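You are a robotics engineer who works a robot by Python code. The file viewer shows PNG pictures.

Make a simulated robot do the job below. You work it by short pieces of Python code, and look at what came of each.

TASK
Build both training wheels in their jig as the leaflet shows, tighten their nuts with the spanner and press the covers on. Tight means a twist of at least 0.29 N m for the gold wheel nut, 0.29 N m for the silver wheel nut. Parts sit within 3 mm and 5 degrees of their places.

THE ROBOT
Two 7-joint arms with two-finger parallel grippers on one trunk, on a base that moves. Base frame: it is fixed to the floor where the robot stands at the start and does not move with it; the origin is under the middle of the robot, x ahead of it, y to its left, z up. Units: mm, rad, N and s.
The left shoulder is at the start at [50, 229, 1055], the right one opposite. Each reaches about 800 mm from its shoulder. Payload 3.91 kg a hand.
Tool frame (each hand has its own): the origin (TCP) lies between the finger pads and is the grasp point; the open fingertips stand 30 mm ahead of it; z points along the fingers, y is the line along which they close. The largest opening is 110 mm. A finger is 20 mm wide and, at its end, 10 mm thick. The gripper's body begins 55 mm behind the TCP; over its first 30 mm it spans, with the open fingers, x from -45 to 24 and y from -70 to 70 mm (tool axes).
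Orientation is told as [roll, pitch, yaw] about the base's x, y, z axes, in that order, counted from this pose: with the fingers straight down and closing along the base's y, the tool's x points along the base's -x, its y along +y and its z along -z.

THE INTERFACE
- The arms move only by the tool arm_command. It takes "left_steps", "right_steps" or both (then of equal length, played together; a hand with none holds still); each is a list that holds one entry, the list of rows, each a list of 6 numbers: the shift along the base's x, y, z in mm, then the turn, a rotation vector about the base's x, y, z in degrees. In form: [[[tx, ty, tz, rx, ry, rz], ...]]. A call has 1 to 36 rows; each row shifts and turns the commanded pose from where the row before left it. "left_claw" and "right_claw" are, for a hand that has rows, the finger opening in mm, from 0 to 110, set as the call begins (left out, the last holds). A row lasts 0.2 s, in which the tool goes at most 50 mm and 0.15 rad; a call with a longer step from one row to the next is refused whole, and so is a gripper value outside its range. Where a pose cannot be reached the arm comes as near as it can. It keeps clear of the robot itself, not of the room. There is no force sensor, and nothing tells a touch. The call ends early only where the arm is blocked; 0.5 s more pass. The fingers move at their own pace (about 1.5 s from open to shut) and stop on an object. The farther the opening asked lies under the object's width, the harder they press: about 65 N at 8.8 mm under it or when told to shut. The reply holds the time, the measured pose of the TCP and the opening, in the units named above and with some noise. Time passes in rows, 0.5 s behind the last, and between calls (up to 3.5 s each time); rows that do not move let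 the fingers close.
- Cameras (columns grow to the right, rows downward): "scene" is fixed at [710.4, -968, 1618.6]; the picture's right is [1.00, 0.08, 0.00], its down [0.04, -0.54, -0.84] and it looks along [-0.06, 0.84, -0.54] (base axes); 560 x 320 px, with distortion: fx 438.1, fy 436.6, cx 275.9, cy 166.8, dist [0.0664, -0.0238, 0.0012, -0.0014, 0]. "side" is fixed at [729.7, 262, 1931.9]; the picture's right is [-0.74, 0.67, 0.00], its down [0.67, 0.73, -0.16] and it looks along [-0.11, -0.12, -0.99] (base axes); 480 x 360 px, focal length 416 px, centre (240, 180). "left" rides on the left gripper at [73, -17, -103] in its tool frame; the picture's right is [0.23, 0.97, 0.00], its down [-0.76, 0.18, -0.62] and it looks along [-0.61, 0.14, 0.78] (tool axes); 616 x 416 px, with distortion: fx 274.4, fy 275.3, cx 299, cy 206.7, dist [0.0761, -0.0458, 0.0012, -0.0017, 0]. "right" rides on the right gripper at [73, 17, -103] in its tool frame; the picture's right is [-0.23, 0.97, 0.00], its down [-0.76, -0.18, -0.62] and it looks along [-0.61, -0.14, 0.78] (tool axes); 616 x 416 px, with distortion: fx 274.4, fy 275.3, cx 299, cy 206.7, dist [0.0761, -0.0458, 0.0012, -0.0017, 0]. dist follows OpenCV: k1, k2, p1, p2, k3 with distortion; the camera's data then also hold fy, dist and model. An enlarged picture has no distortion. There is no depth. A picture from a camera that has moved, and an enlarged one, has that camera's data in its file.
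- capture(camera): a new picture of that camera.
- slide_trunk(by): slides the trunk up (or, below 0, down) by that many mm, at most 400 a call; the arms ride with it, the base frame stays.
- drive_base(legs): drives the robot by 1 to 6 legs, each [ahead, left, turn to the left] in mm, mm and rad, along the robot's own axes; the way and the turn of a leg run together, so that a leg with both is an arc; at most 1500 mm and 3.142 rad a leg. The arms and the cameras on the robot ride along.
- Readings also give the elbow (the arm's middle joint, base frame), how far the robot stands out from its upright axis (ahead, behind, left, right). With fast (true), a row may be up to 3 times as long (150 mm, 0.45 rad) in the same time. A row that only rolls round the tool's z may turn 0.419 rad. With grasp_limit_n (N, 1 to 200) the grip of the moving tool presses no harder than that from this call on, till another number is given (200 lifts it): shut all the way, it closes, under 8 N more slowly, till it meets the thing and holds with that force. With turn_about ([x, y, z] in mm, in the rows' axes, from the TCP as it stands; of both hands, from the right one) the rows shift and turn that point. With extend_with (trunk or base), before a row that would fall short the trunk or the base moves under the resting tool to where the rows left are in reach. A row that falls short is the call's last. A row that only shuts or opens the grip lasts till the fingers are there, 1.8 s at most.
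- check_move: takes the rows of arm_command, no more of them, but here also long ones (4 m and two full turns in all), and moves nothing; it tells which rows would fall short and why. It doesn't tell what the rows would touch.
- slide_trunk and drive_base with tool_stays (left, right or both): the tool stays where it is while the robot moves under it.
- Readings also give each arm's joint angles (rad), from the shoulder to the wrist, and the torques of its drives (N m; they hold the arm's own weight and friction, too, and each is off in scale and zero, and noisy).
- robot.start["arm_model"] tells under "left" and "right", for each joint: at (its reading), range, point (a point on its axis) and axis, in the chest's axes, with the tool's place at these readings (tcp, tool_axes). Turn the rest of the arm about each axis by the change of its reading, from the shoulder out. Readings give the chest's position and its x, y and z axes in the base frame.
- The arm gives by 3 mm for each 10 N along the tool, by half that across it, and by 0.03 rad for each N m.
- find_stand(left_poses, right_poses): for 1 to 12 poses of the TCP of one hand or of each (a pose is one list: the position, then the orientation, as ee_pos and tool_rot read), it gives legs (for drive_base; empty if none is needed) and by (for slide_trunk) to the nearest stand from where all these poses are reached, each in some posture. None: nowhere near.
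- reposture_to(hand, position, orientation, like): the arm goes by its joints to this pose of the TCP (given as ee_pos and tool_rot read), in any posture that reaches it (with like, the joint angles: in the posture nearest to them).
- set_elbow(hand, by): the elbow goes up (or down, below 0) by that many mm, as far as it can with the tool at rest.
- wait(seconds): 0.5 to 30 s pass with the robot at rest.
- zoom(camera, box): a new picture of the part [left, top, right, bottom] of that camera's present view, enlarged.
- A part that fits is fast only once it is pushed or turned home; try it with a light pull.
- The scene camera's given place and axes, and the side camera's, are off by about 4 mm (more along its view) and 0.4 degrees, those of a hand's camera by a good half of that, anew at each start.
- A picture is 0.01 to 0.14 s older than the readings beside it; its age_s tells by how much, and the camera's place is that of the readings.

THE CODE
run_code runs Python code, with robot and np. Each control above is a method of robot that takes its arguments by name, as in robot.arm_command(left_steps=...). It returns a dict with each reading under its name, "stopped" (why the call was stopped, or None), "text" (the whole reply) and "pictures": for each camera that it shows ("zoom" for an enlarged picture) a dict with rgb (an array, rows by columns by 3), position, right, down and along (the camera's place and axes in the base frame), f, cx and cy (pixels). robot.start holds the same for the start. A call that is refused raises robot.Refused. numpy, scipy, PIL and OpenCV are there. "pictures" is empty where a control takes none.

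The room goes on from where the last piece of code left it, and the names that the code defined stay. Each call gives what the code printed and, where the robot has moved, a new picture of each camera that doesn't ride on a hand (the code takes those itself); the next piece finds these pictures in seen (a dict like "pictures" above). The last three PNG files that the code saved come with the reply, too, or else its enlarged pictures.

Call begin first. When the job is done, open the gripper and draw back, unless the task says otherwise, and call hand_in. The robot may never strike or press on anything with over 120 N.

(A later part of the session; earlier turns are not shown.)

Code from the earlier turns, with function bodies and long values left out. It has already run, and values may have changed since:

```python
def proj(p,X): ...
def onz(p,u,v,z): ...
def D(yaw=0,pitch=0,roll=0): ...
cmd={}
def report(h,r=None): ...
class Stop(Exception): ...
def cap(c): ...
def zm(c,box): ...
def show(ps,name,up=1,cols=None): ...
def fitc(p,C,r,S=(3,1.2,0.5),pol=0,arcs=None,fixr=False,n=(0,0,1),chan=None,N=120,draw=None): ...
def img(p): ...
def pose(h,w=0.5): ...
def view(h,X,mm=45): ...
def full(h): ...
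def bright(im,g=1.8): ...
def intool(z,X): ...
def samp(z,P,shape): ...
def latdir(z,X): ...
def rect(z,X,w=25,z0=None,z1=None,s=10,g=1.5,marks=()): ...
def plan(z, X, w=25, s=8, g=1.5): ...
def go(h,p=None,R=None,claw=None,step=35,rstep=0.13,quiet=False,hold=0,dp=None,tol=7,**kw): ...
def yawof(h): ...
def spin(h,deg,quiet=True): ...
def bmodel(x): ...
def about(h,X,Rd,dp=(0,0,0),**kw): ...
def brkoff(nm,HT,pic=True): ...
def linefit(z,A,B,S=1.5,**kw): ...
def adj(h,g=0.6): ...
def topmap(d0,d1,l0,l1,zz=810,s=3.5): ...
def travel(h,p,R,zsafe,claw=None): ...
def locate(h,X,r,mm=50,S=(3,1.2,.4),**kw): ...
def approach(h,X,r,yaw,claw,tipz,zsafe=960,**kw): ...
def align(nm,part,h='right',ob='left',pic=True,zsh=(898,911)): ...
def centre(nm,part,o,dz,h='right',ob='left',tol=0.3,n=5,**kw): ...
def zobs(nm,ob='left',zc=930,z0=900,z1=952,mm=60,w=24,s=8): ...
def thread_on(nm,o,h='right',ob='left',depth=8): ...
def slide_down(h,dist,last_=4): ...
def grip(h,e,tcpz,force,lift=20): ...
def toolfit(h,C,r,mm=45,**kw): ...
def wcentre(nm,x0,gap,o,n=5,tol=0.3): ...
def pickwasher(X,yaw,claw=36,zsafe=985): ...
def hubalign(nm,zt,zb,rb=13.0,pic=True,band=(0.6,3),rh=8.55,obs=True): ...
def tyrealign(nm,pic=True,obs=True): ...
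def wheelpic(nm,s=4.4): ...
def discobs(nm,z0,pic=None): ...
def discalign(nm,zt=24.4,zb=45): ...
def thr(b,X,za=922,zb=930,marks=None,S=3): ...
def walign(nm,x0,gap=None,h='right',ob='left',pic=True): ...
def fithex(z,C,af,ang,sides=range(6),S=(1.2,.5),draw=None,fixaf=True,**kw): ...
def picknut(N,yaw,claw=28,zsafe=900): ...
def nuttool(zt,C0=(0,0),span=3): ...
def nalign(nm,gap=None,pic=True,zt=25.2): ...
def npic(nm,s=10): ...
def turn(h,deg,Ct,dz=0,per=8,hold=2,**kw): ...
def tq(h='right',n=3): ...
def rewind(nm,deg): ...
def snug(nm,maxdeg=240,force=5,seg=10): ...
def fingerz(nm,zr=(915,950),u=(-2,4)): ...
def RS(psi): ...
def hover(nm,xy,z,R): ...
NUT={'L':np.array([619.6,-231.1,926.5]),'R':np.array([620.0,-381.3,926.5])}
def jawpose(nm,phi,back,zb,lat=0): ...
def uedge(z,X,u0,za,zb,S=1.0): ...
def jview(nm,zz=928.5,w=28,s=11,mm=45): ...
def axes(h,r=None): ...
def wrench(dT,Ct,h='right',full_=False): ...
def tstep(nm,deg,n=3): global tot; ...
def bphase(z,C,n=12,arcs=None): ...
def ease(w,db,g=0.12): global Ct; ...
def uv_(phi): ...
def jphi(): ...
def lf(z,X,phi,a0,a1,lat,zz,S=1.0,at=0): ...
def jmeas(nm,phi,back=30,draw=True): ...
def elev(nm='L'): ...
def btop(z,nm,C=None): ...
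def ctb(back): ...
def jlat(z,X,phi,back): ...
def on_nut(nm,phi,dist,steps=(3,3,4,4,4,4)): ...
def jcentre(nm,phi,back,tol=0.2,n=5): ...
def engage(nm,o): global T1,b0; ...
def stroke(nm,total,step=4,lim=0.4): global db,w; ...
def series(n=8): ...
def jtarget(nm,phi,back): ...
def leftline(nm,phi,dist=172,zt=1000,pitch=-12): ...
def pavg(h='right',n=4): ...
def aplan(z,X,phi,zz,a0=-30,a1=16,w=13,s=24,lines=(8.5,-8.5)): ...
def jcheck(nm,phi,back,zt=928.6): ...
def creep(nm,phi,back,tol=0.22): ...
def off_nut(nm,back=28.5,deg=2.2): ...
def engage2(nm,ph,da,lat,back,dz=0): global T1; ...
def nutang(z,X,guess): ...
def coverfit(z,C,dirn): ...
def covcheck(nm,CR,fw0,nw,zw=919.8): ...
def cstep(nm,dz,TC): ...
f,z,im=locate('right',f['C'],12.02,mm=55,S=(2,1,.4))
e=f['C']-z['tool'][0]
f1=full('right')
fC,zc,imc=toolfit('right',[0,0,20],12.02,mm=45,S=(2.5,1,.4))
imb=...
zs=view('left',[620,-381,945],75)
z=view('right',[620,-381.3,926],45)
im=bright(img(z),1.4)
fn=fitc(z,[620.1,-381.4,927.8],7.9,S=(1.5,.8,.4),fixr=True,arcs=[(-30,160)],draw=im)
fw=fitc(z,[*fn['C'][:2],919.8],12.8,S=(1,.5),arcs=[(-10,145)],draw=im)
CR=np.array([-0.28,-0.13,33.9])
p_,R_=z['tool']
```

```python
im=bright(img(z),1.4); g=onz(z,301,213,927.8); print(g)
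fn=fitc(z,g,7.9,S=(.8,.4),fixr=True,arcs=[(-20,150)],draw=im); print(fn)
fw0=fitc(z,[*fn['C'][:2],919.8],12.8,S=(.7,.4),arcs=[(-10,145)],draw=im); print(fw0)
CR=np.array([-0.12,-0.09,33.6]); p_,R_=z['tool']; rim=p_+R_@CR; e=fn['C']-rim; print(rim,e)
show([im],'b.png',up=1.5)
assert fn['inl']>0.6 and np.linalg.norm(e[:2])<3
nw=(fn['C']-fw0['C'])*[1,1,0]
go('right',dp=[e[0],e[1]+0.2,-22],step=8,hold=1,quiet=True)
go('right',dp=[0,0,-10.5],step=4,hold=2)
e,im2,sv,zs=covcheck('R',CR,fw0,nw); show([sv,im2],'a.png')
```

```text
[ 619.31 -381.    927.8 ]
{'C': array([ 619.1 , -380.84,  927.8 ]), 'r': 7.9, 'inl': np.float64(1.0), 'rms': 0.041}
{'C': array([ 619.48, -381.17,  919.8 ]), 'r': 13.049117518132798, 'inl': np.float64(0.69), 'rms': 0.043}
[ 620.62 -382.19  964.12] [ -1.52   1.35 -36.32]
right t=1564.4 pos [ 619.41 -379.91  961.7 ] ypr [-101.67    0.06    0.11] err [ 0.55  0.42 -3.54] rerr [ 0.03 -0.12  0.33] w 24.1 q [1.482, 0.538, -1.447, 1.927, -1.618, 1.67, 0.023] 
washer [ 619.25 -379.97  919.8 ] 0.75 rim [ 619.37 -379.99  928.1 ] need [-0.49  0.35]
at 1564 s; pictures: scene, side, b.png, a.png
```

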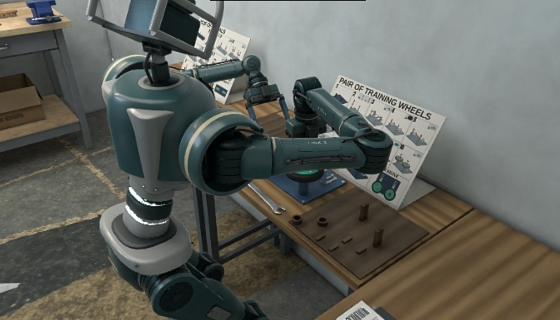

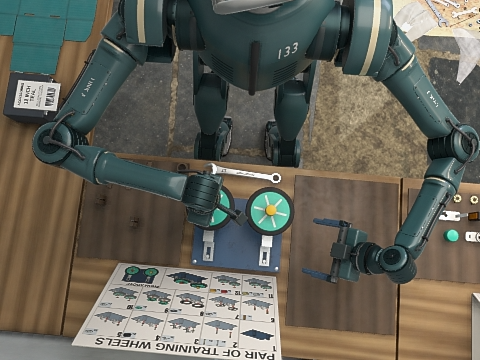

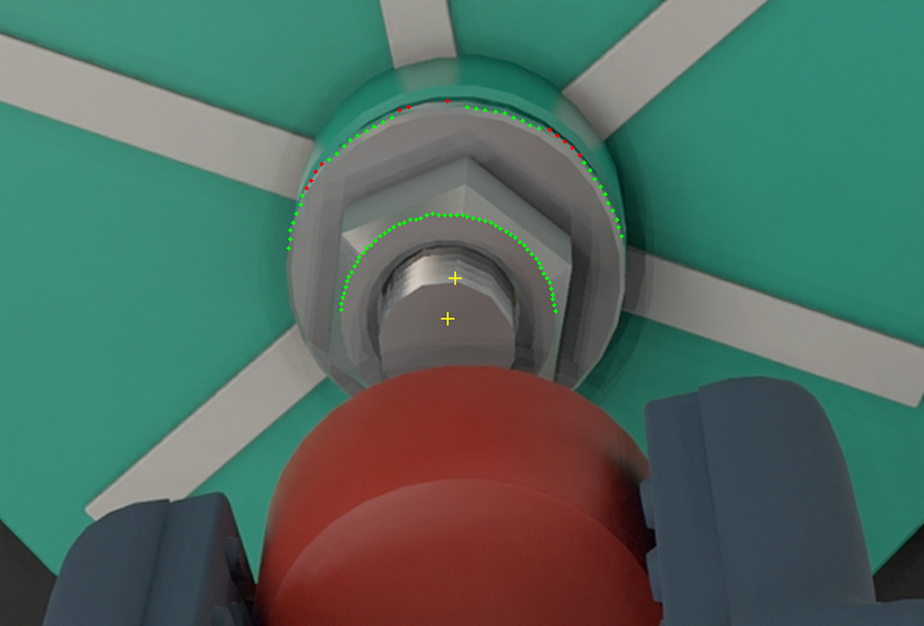

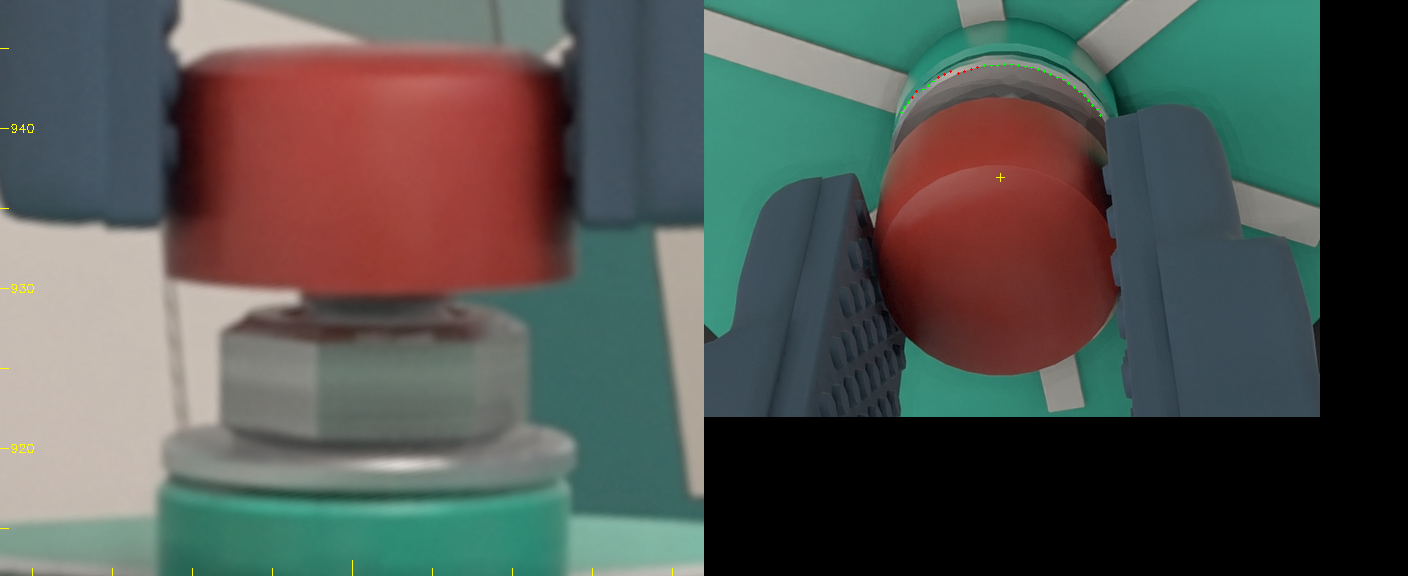

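```python
go('right',dp=[-0.2,0,0],quiet=True)
TC=tq(n=4); ims=[]
for dz in (3,2.5,2.5,1.5,1,1):
    w,i=cstep('R',dz,TC); ims.append(i)
    if w[2]<-6 or np.linalg.norm(w[:2])>4: break
show(ims,'a.png',cols=3)
```

```text
z 962.2 [ 619.44 -380.76  961.2 ] F [ 0.14  0.04 -0.42 -0.01] w 24.1
z 959.7 [ 619.08 -380.57  958.5 ] F [-0.01  0.12  0.03 -0.02] w 24.1
z 957.2 [ 620.18 -379.81  955.6 ] F [ 0.08  0.24 -0.26  0.  ] w 24.1
z 955.7 [ 619.23 -380.84  954.5 ] F [ 0.14  0.08 -0.17 -0.01] w 24.1
z 954.7 [ 619.23 -380.84  954.2 ] F [-0.35  0.09 -0.06  0.01] w 24.1
z 953.7 [ 619.31 -380.91  954.1 ] F [-0.14  0.17 -2.66  0.  ] w 24.1
at 1576 s; pictures: scene, side, a.png
```

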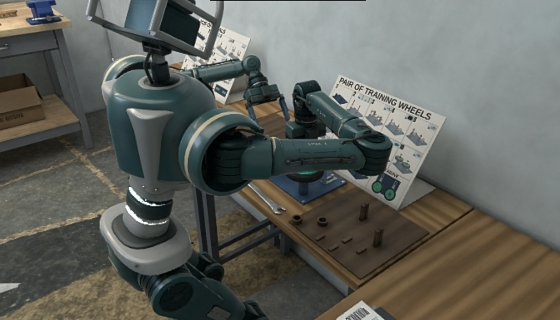

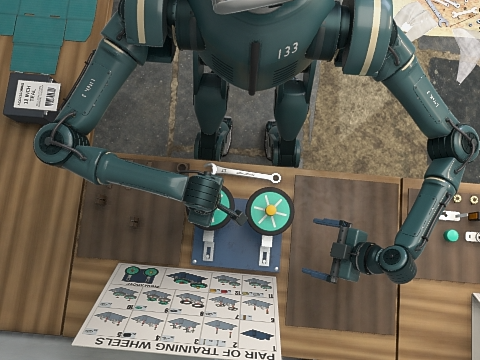

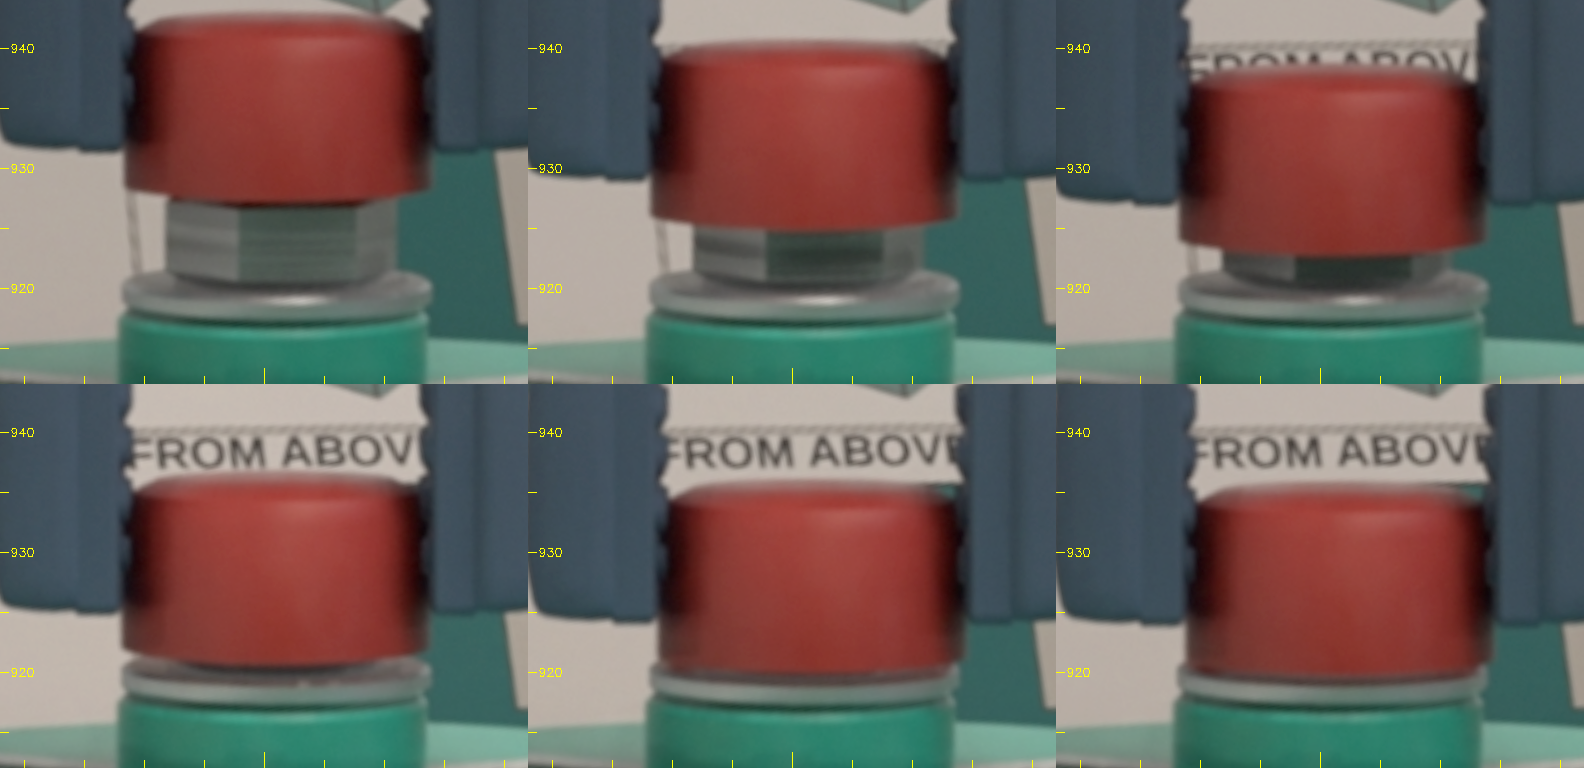

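```python
ims=[]
for dz in (2,2,2,2,2,1.5):
    w,i=cstep('R',dz,TC); ims.append(i)
    if w[2]<-24 or np.linalg.norm(w[:2])>6: break
ims=ims[-3:]
for k in range(3):
    w,i=cstep('R',-(953.7-cmd['right'][0][2])/(3-k),TC); ims.append(i)
show(ims,'a.png',cols=3)
```

```text
z 951.7 [ 619.17 -381.06  954.2 ] F [-0.05  1.02 -7.7   0.01] w 24.1
z 949.7 [ 619.17 -381.06  954.2 ] F [  0.31   1.35 -11.48   0.  ] w 24.1
z 947.7 [ 619.1  -380.99  954.1 ] F [  0.75   1.82 -15.6   -0.03] w 24.1
z 945.7 [ 619.09 -380.85  954.1 ] F [  1.11   2.12 -19.59  -0.03] w 24.1
z 943.7 [ 619.1  -380.99  954.  ] F [  1.52   0.63 -23.04   0.03] w 24.1
z 942.2 [ 618.11 -379.4   953.2 ] F [  2.99   1.43 -24.36   0.01] w 24.1
z 946.1 [ 618.11 -379.26  953.2 ] F [  0.59   1.28 -16.78   0.01] w 24.1
z 949.9 [ 618.12 -379.54  953.2 ] F [ 0.28 -0.78 -8.81  0.02] w 24.1
z 953.7 [ 619.57 -380.33  953.8 ] F [ 0.93  0.3  -4.56 -0.02] w 24.1
at 1592 s; pictures: scene, side, a.png
```

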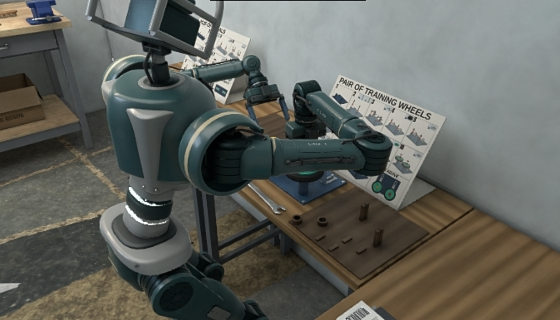

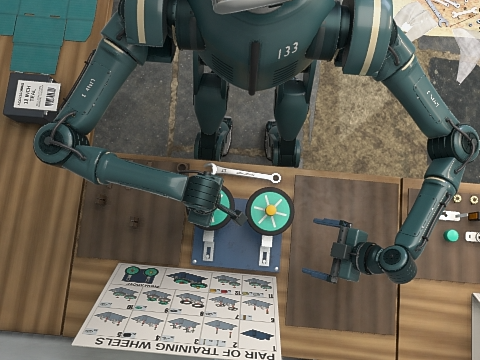

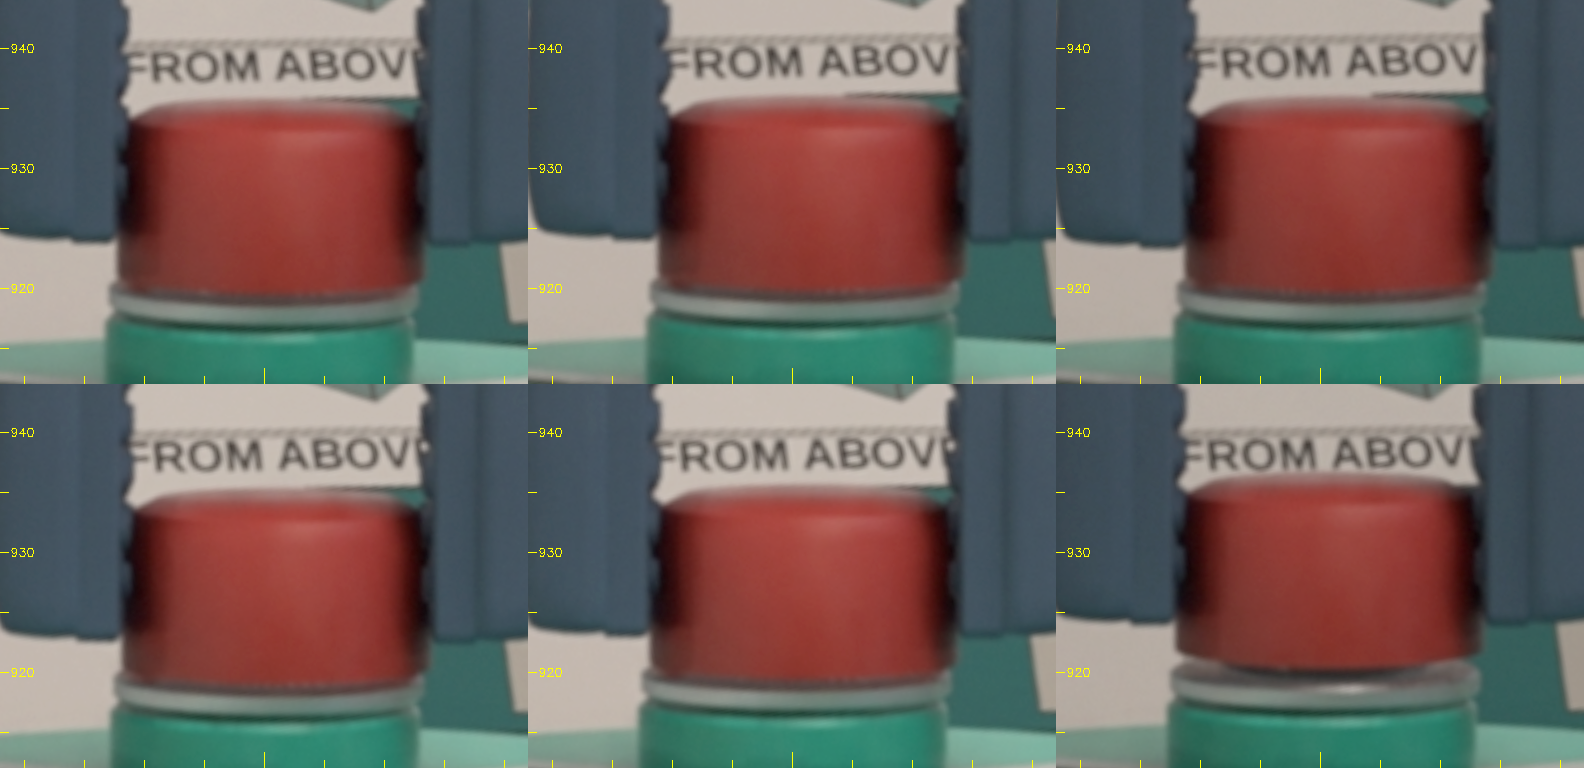

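```python
ims=[]
go('right',dp=[-0.3,0,0],quiet=True)
for dz in (4,4,3):
    w,i=cstep('R',dz,TC); ims.append(i)
    if w[2]<-27 or np.linalg.norm(w[:2])>7: break
w,i=cstep('R',cmd['right'][0][2]-955,TC); ims.append(i)
for dz in (-1.5,-1.5):
    w,i=cstep('R',dz,TC); ims.append(i)
    if w[2]>4.5: break
show(ims,'a.png',cols=3)
```

```text
z 949.7 [ 619.29 -380.49  953.8 ] F [ -1.04   0.31 -10.61   0.02] w 24.1
z 945.7 [ 619.28 -380.2   953.7 ] F [  0.91   1.88 -19.6   -0.  ] w 24.1
z 942.7 [ 619.2  -380.14  953.5 ] F [  0.05   1.59 -24.84   0.02] w 24.1
z 955.0 [ 619.42 -380.2   953.7 ] F [-0.97 -0.78  0.92  0.02] w 24.2
z 956.5 [ 619.92 -380.25  954.3 ] F [-1.22 -1.16  4.06 -0.03] w 24.2
z 958.0 [ 619.53 -381.11  956.2 ] F [-2.57 -1.3   4.89 -0.03] w 24.2
at 1604 s; pictures: scene, side, a.png
```

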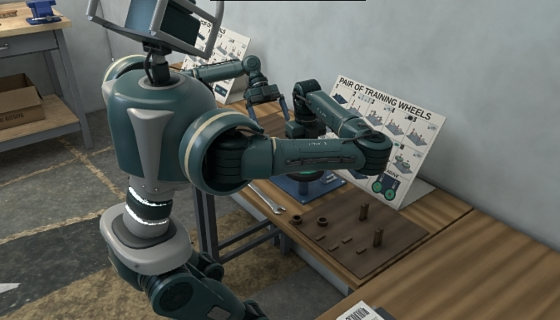

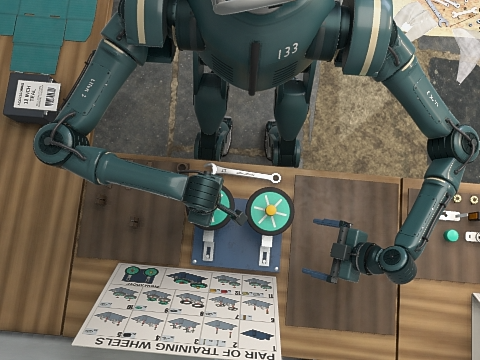

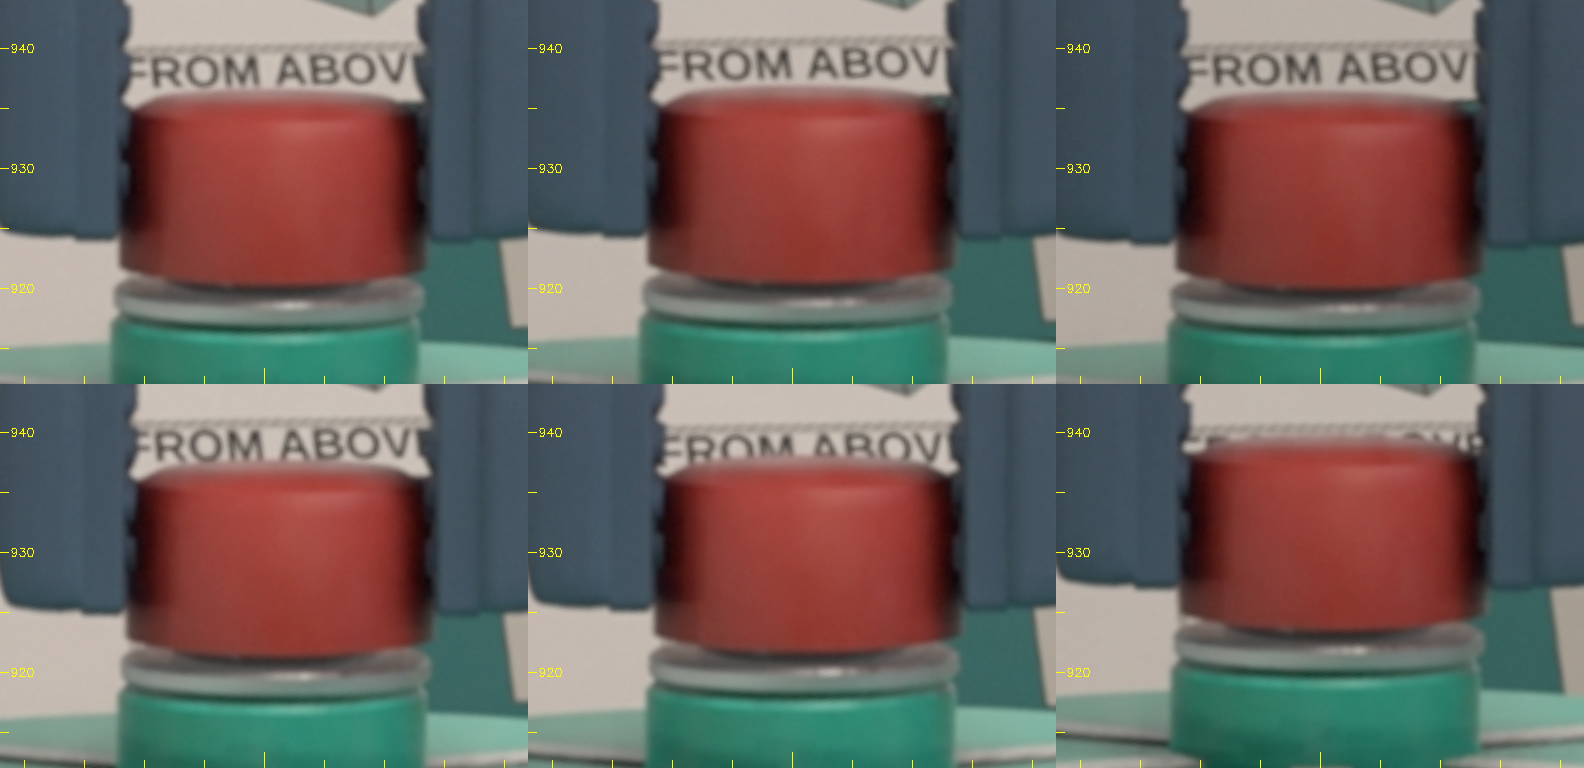

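```python
ims=[]
for dz in (2,2,2,2.5):
    w,i=cstep('R',dz,TC); ims.append(i)
w,i=cstep('R',cmd['right'][0][2]-953.2,TC)
go('right',claw=30,hold=4,quiet=True,tol=18); go('right',claw=44,hold=3,quiet=True)
X=np.array([*NUT['R'][:2],925.]); ims.append(rect(view('left',X+[0,0,3],45),X,22,912,944,s=12,g=1.3))
go('right',dp=[0,0,45],step=8,hold=1); adj('right',1.0)
ims.append(rect(view('left',X+[0,0,3],45),X,22,912,944,s=12,g=1.3))
show(ims,'a.png',cols=3)
```

```text
z 956.0 [ 619.58 -380.76  955.9 ] F [-2.66 -0.51  2.93 -0.03] w 24.2
z 954.0 [ 619.41 -380.06  953.8 ] F [-1.72 -1.36  0.44  0.01] w 24.2
z 952.0 [ 619.49 -380.12  953.7 ] F [-0.28 -0.41 -4.32  0.01] w 24.2
z 949.5 [ 619.48 -379.98  953.7 ] F [  0.66   0.51 -11.27  -0.01] w 24.2
z 953.2 [ 619.55 -379.91  953.7 ] F [-0.3  -0.19 -2.27 -0.01] w 24.2
right t=1616.8 pos [ 618.52 -380.73  997.4 ] ypr [-101.73   -0.11    0.23] err [ 0.16 -0.4  -0.8 ] rerr [-0.16 -0.2   0.27] w 44.3 q [1.536, 0.529, -1.396, 1.92, -1.55, 1.731, 0.031]
at 1617 s; pictures: scene, side, a.png
```

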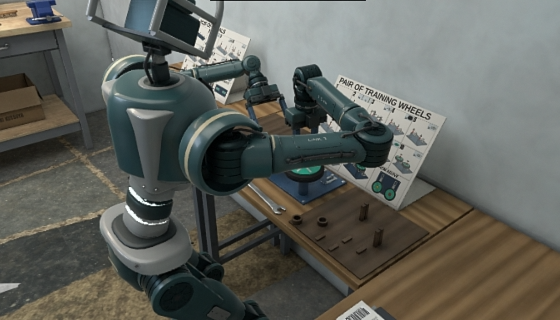

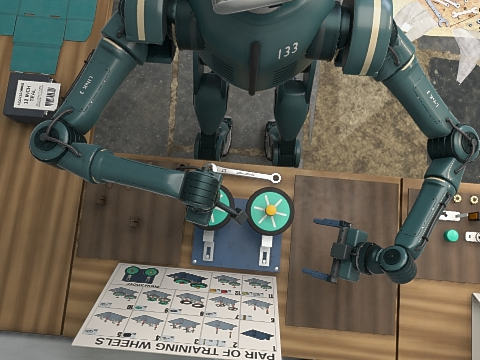

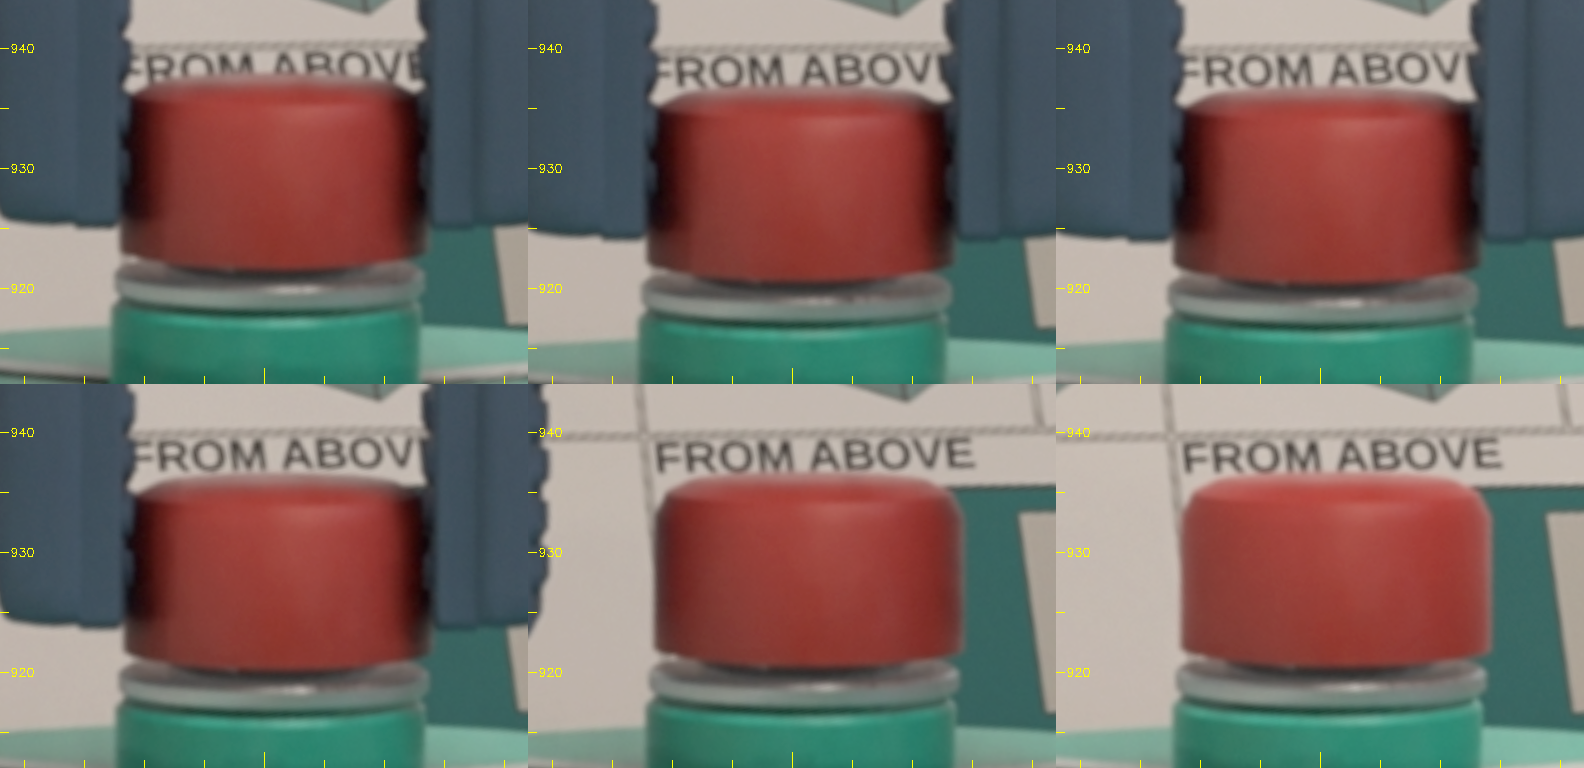

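```python
go('right',[580,-560,1030],D(-120),step=25,hold=1,quiet=True)
tm=topmap(490,780,-470,-140,zz=910,s=3.4)
def spokes(nm):
    b=cap('side'); X=np.array([*NUT[nm][:2],910.]); uv=proj(b,[X+[a,c,0] for a in (-65,65) for c in (-65,65)])
    sd=zm('side',[uv[:,0].min(),uv[:,1].min(),uv[:,0].max(),uv[:,1].max()]); sd['position']=sd['position']+[0.3,2.5,0]
    f=fitc(sd,X,47.5,S=(4,2,1)); C=f['C']; t=np.radians(np.arange(0,360,0.5)); rr=np.linspace(22,38,9)
    P=np.array([[C[0]+r*np.cos(a),C[1]+r*np.sin(a),910] for r in rr for a in t]); im=samp(sd,P,(len(rr),len(t))).astype(float)
    g=im[...,0].mean(0); return C,round(f['r'],1),round(np.degrees(np.angle((g*np.exp(6j*t)).sum()))/6,1)
print(spokes('L'),spokes('R'))
show([tm],'a.png')
zl=view('left',[720,-300,835],170); show([full('left'),bright(img(zl),1.4)],'b.png')
```

```text
(array([ 621.24, -231.98,  910.  ]), 47.6, np.float64(20.9)) (array([ 621.16, -380.87,  910.  ]), 47.7, np.float64(16.9))
at 1619 s; pictures: scene, side, a.png, b.png
```

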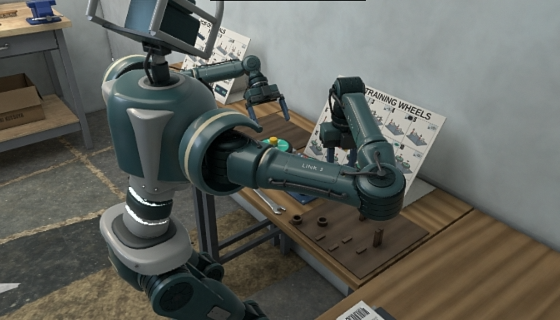

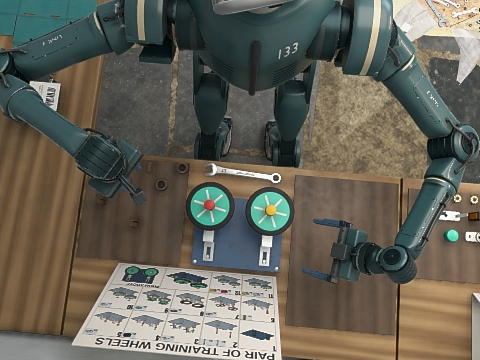

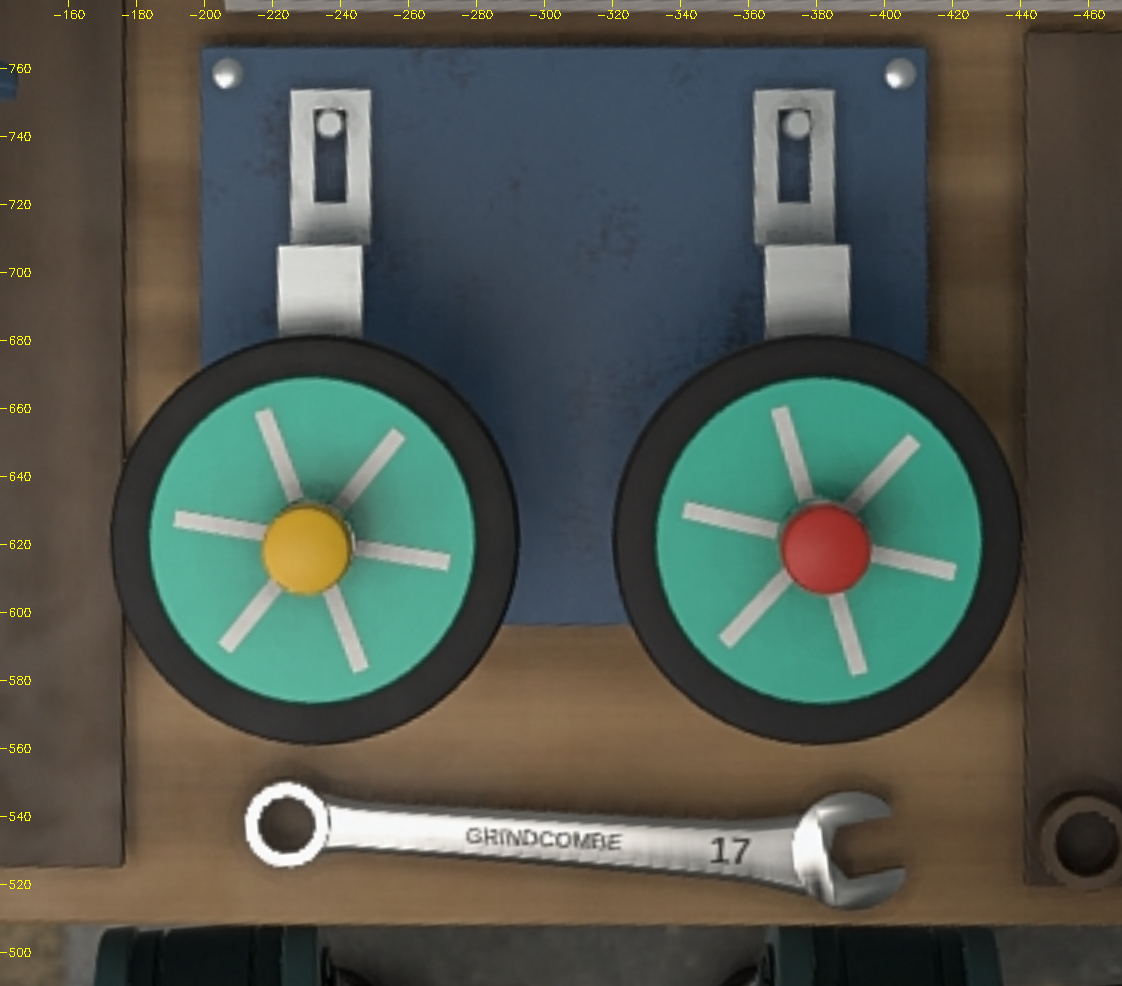

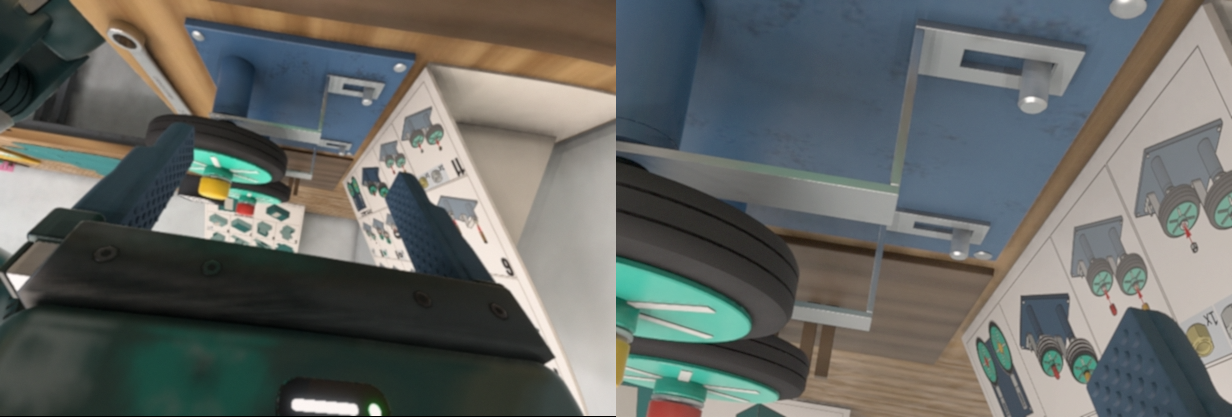

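```python
def spk(nm):
    X=np.array([*NUT[nm][:2],910.]); z=view('right',X,105); t=np.radians(np.arange(0,360,0.5)); rr=np.linspace(22,38,9)
    P=np.array([[X[0]+r*np.cos(a),X[1]+r*np.sin(a),910] for r in rr for a in t]); im=samp(z,P,(len(rr),len(t))).astype(float)
    g=im[...,0].mean(0); a0=np.radians(yawof('right')+180); m=np.abs(np.angle(np.exp(1j*(t-a0))))<np.radians(60)
    g=g[m]-g[m].mean(); return round(np.degrees(np.angle((g*np.exp(6j*t[m])).sum()))/6,1),plan(z,X,55,5)
def roll_wheel(nm,ang):
    X=NUT[nm]; yaw=ang-120
    go('right',[X[0],X[1],1000],D(yaw),claw=56,step=20,hold=1,quiet=True); adj('right')
    go('right',[X[0],X[1],946],step=10,hold=2); a0,i0=spk(nm); print('spokes',a0)
    TC=tq(n=4)
    for k in range(11):
        go('right',dp=[0,0,-1.5 if k<2 else -0.8],hold=1,quiet=True); w=wrench(tq(n=2)-TC,np.array([0,0,30.])); print(round(cmd['right'][0][2],1),w)
        if w[2]<-2.3: break
    else: raise Stop('no touch')
    turn('right',-4,[0,0,30],per=2,hold=1); a1,i1=spk(nm); print('after 4',a1,wrench(tq(n=2)-TC,np.array([0,0,30.])))
    return a0,a1,i0,i1,TC
a0,a1,i0,i1,TC=roll_wheel('R',16.9); show([i0,i1],'a.png')
```

```text
right t=1623.1 pos [ 620.07 -380.52  946.8 ] ypr [-102.87    0.      0.17] err [0.07 0.78 0.8 ] rerr [-0.04 -0.17  0.23] w 56.3 q [1.422, 0.536, -1.445, 1.925, -1.676, 1.665, 0.038] 
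spokes 16.2
944.5 [ 0.11  0.14 -0.05 -0.04]
943.0 [ 0.14 -0.02 -0.24  0.01]
942.2 [-0.07 -0.1   0.66  0.03]
941.4 [ 0.12  0.08 -0.56 -0.02]
940.6 [ 0.23  0.06 -0.26 -0.  ]
939.8 [-0.03 -0.06  0.31  0.01]
939.0 [ 0.07  0.13 -0.15 -0.05]
938.2 [ 0.64 -0.81 -1.8   0.01]
937.4 [ 0.53 -0.73 -2.23 -0.01]
936.6 [ 0.49 -0.41 -4.79 -0.01]
after 4 13.7 [ 0.75  0.08 -4.83 -0.07]
at 1636 s; pictures: scene, side, a.png
```

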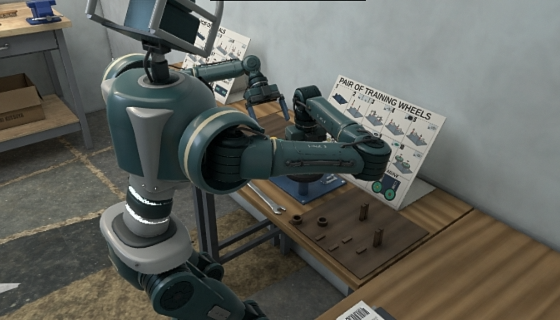

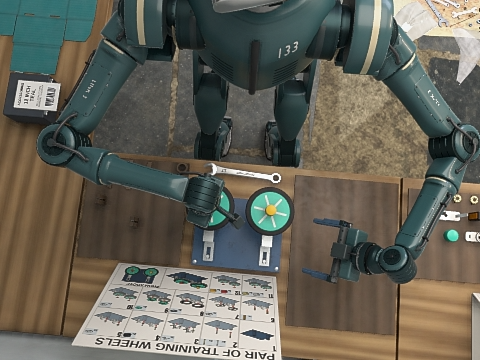

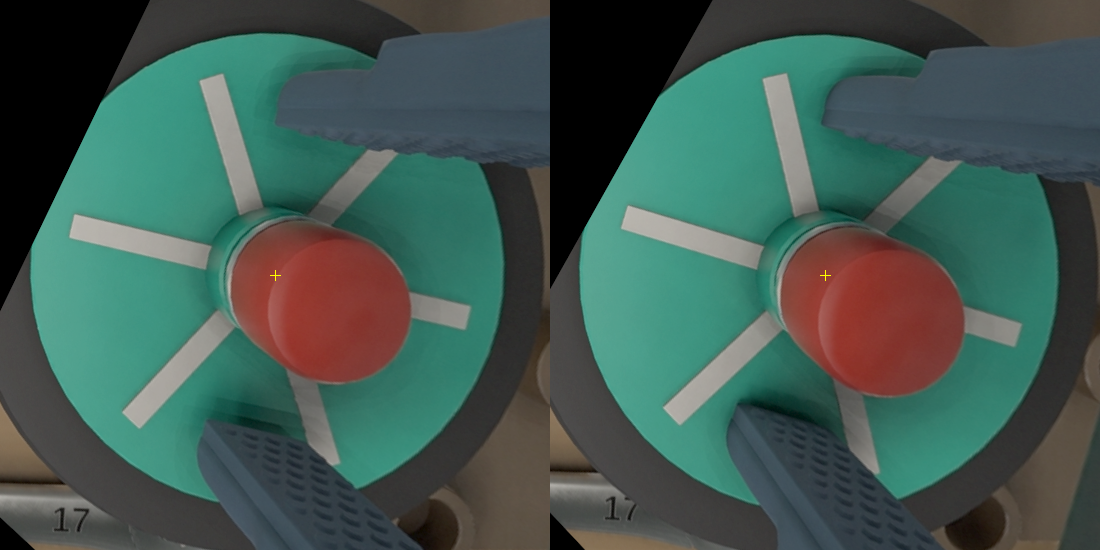

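```python
def finish_roll(nm,a,TC):
    for k in range(8):
        if abs(a)<1.0: break
        turn('right',-min(4.5,a),[0,0,30],per=2,hold=1); a_,i=spk(nm); w=wrench(tq(n=2)-TC,np.array([0,0,30.])); print(a_,w)
        stuck=(a-a_)<0.25*min(4.5,a); a=a_
        if abs(w[3])>0.2 or stuck or a<0: break
    go('right',dp=[0,0,8],step=2,hold=1,quiet=True); a,i=spk(nm); print('final',a)
    go('right',dp=[0,0,55],step=12,hold=1,quiet=True); adj('right',1.0); return i
i=finish_roll('R',a1,TC); show([i],'a.png')
```

```text
9.2 [ 0.65  0.14 -4.97 -0.07]
4.9 [ 0.68  0.19 -4.78 -0.05]
0.4 [ 0.55  0.1  -5.5  -0.04]
final -0.8
at 1643 s; pictures: scene, side, a.png
```

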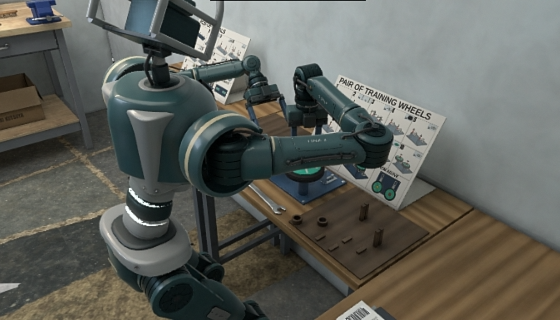

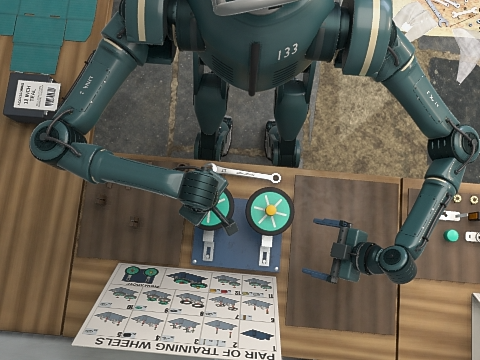

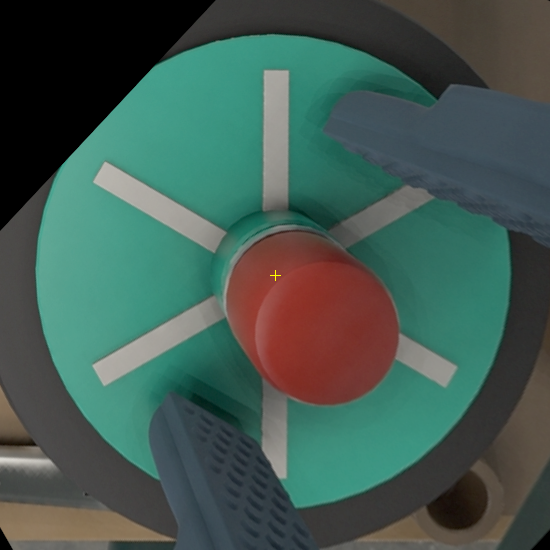

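```python
go('left',[660,-40,985],D(-95,-45),step=25,hold=1,quiet=True)
a0,a1,i0,i1,TC=roll_wheel('L',20.9)
i=finish_roll('L',a1,TC); show([i0,i],'a.png')
```

```text
right t=1648.3 pos [ 620.55 -231.53  947.  ] ypr [-98.75  -0.23   0.23] err [ 0.95 -0.43  1.  ] rerr [-0.26 -0.19  0.35] w 56.1 q [1.489, 0.059, -1.501, 1.56, -1.656, 1.639, 0.082] 
spokes 17.9
944.5 [ 0.05  0.02 -0.72 -0.  ]
943.0 [ 0.09  0.22 -0.39 -0.02]
942.2 [ 0.15 -0.02 -0.35 -0.01]
941.4 [ 0.12  0.17 -0.23 -0.01]
940.6 [-0.09 -0.03  0.39  0.  ]
939.8 [ 0.1  -0.06  0.38  0.03]
939.0 [-0.03  0.02 -0.01 -0.03]
938.2 [-0.07  0.1   0.02  0.02]
937.4 [-0.93 -0.68 -2.78 -0.01]
after 4 15.0 [-0.13  0.   -2.67 -0.  ]
10.9 [-0.25 -0.22 -2.73 -0.02]
6.6 [-0.65 -0.17 -2.94 -0.05]
1.9 [-0.58 -0.33 -4.67 -0.03]
0.1 [-0.59  0.15 -5.72 -0.05]
final 1.3
at 1668 s; pictures: scene, side, a.png
```

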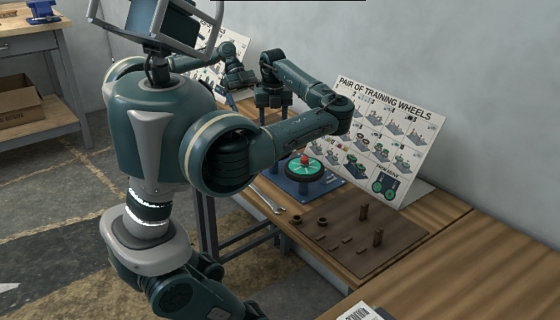

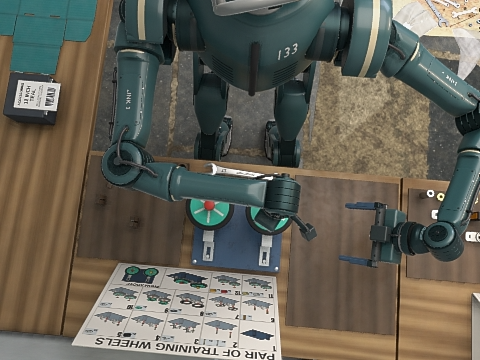

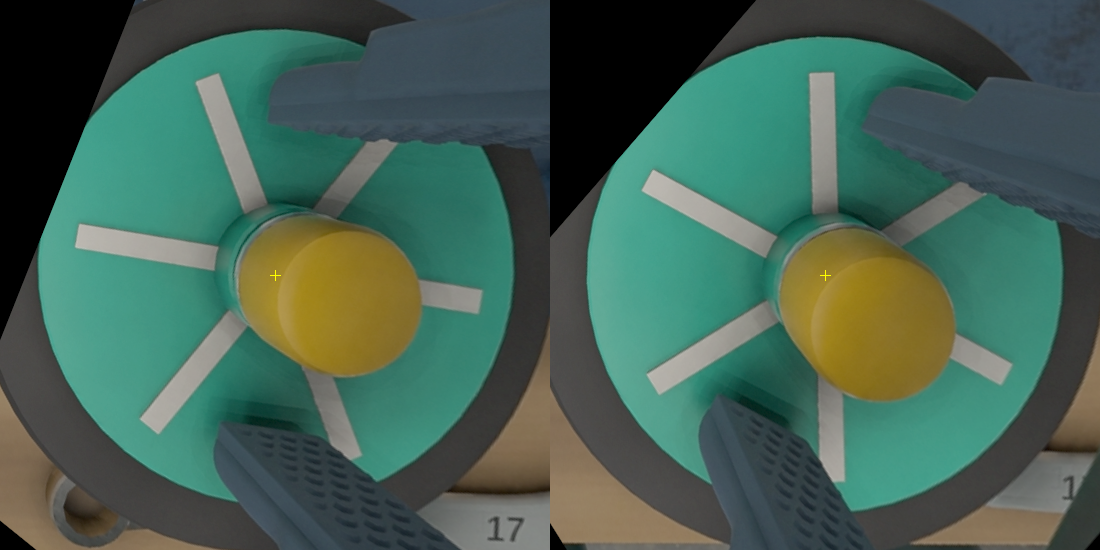

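```python
go('right',[590,-400,1030],step=25,quiet=True)
go('right',[520,-600,1050],D(-110),claw=110,step=25,hold=1,quiet=True)
go('left',[690,-60,880],D(-100,-45),step=20,hold=2)
zA=view('left',[650,-231,875],150); zB=view('left',[650,-381,875],150)
show([rect(zA,[620,-231.1,875],75,805,945,s=5,g=1.4),rect(zB,[620,-381.3,875],75,805,945,s=5,g=1.4)],'a.png')
show([full('left')],'b.png',up=1.6)
```

```text
left t=1674.1 pos [689.98 -59.4  878.2 ] ypr [-99.72 -44.92   0.17] err [-0.02  0.6  -1.8 ] rerr [ 0.06 -0.13  0.4 ] w 109.2 q [0.871, 0.92, -0.923, 1.435, 1.939, -1.426, -1.428]
at 1674 s; pictures: scene, side, a.png, b.png
```

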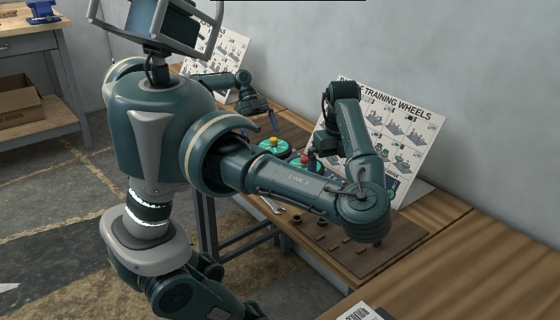

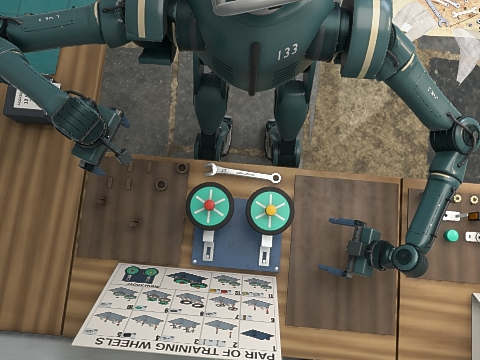

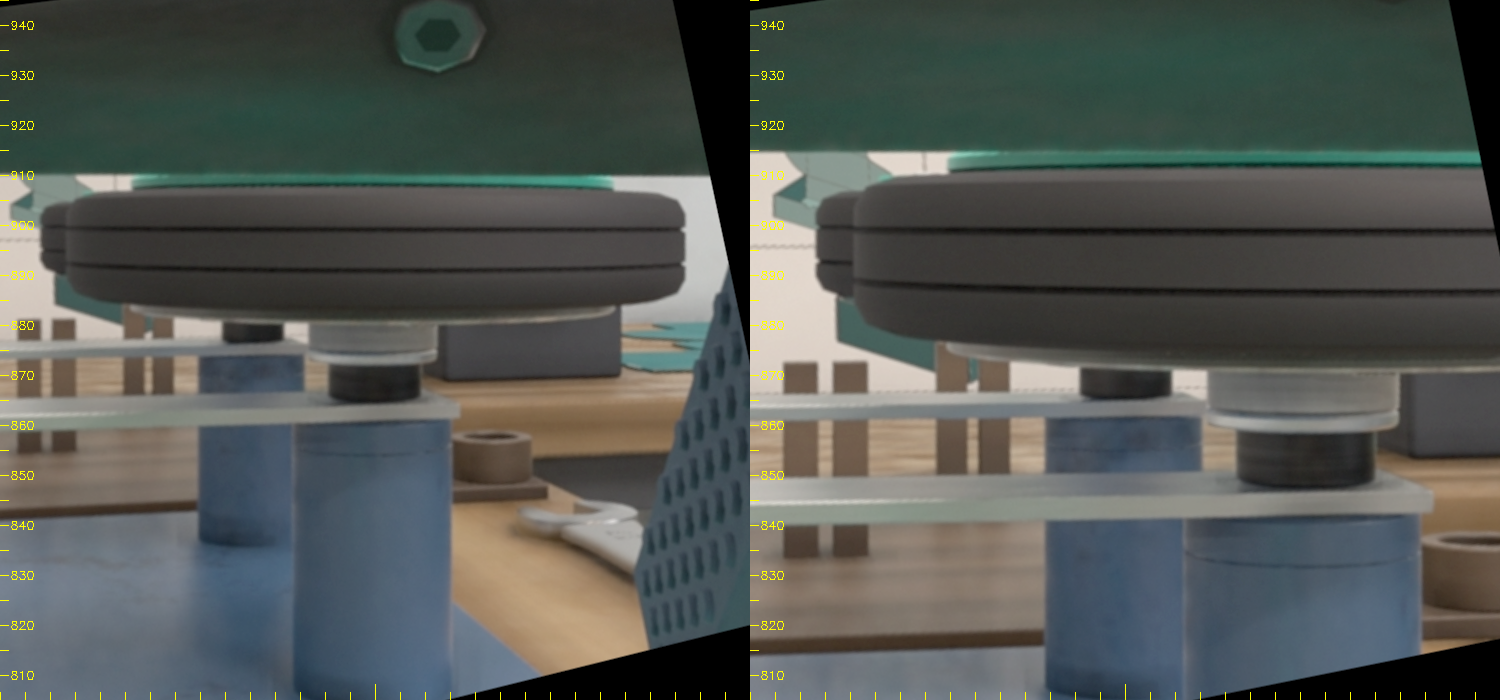

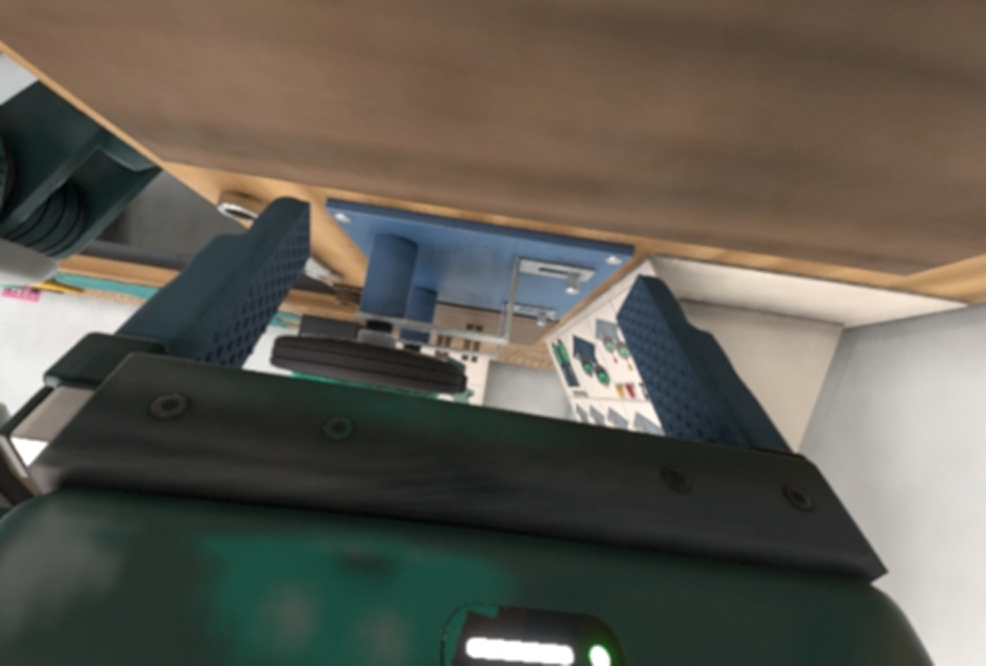

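```python
go('left',[660,-50,1000],step=25,quiet=True)
go('left',[560,0,1050],D(-90,-30),claw=110,step=25,hold=1,quiet=True)
robot.wait(seconds=3)
print(spokes('L'),spokes('R')); report('left'); report('right')
show([topmap(490,780,-720,-140,zz=910,s=2.2)],'a.png')
show([bright(img(zm('scene',[240,120,360,215])),1.1)],'b.png',up=1.5)
```

```text
(array([ 620.33, -232.27,  910.  ]), 47.6, np.float64(1.9)) (array([ 621.35, -381.54,  910.  ]), 47.7, np.float64(-0.1))
left t=1677.1 pos [ 558.56    1.12 1049.9 ] ypr [-89.75 -29.85   0.34] err [-1.44  1.12 -0.1 ] rerr [ 0.15 -0.3   0.42] w 109.2 q [1.007, 1.492, -0.735, 2.075, 2.096, -1.525, -0.946] 
right t=1677.1 pos [ 520.42 -599.99 1048.6 ] ypr [-109.92    0.11    0.29] err [ 0.42  0.01 -1.4 ] rerr [ 0.01 -0.31  0.08] w 109.7 q [1.618, 1.382, -1.227, 2.335, -1.292, 1.84, -0.225]
at 1680 s; pictures: scene, side, a.png, b.png
```

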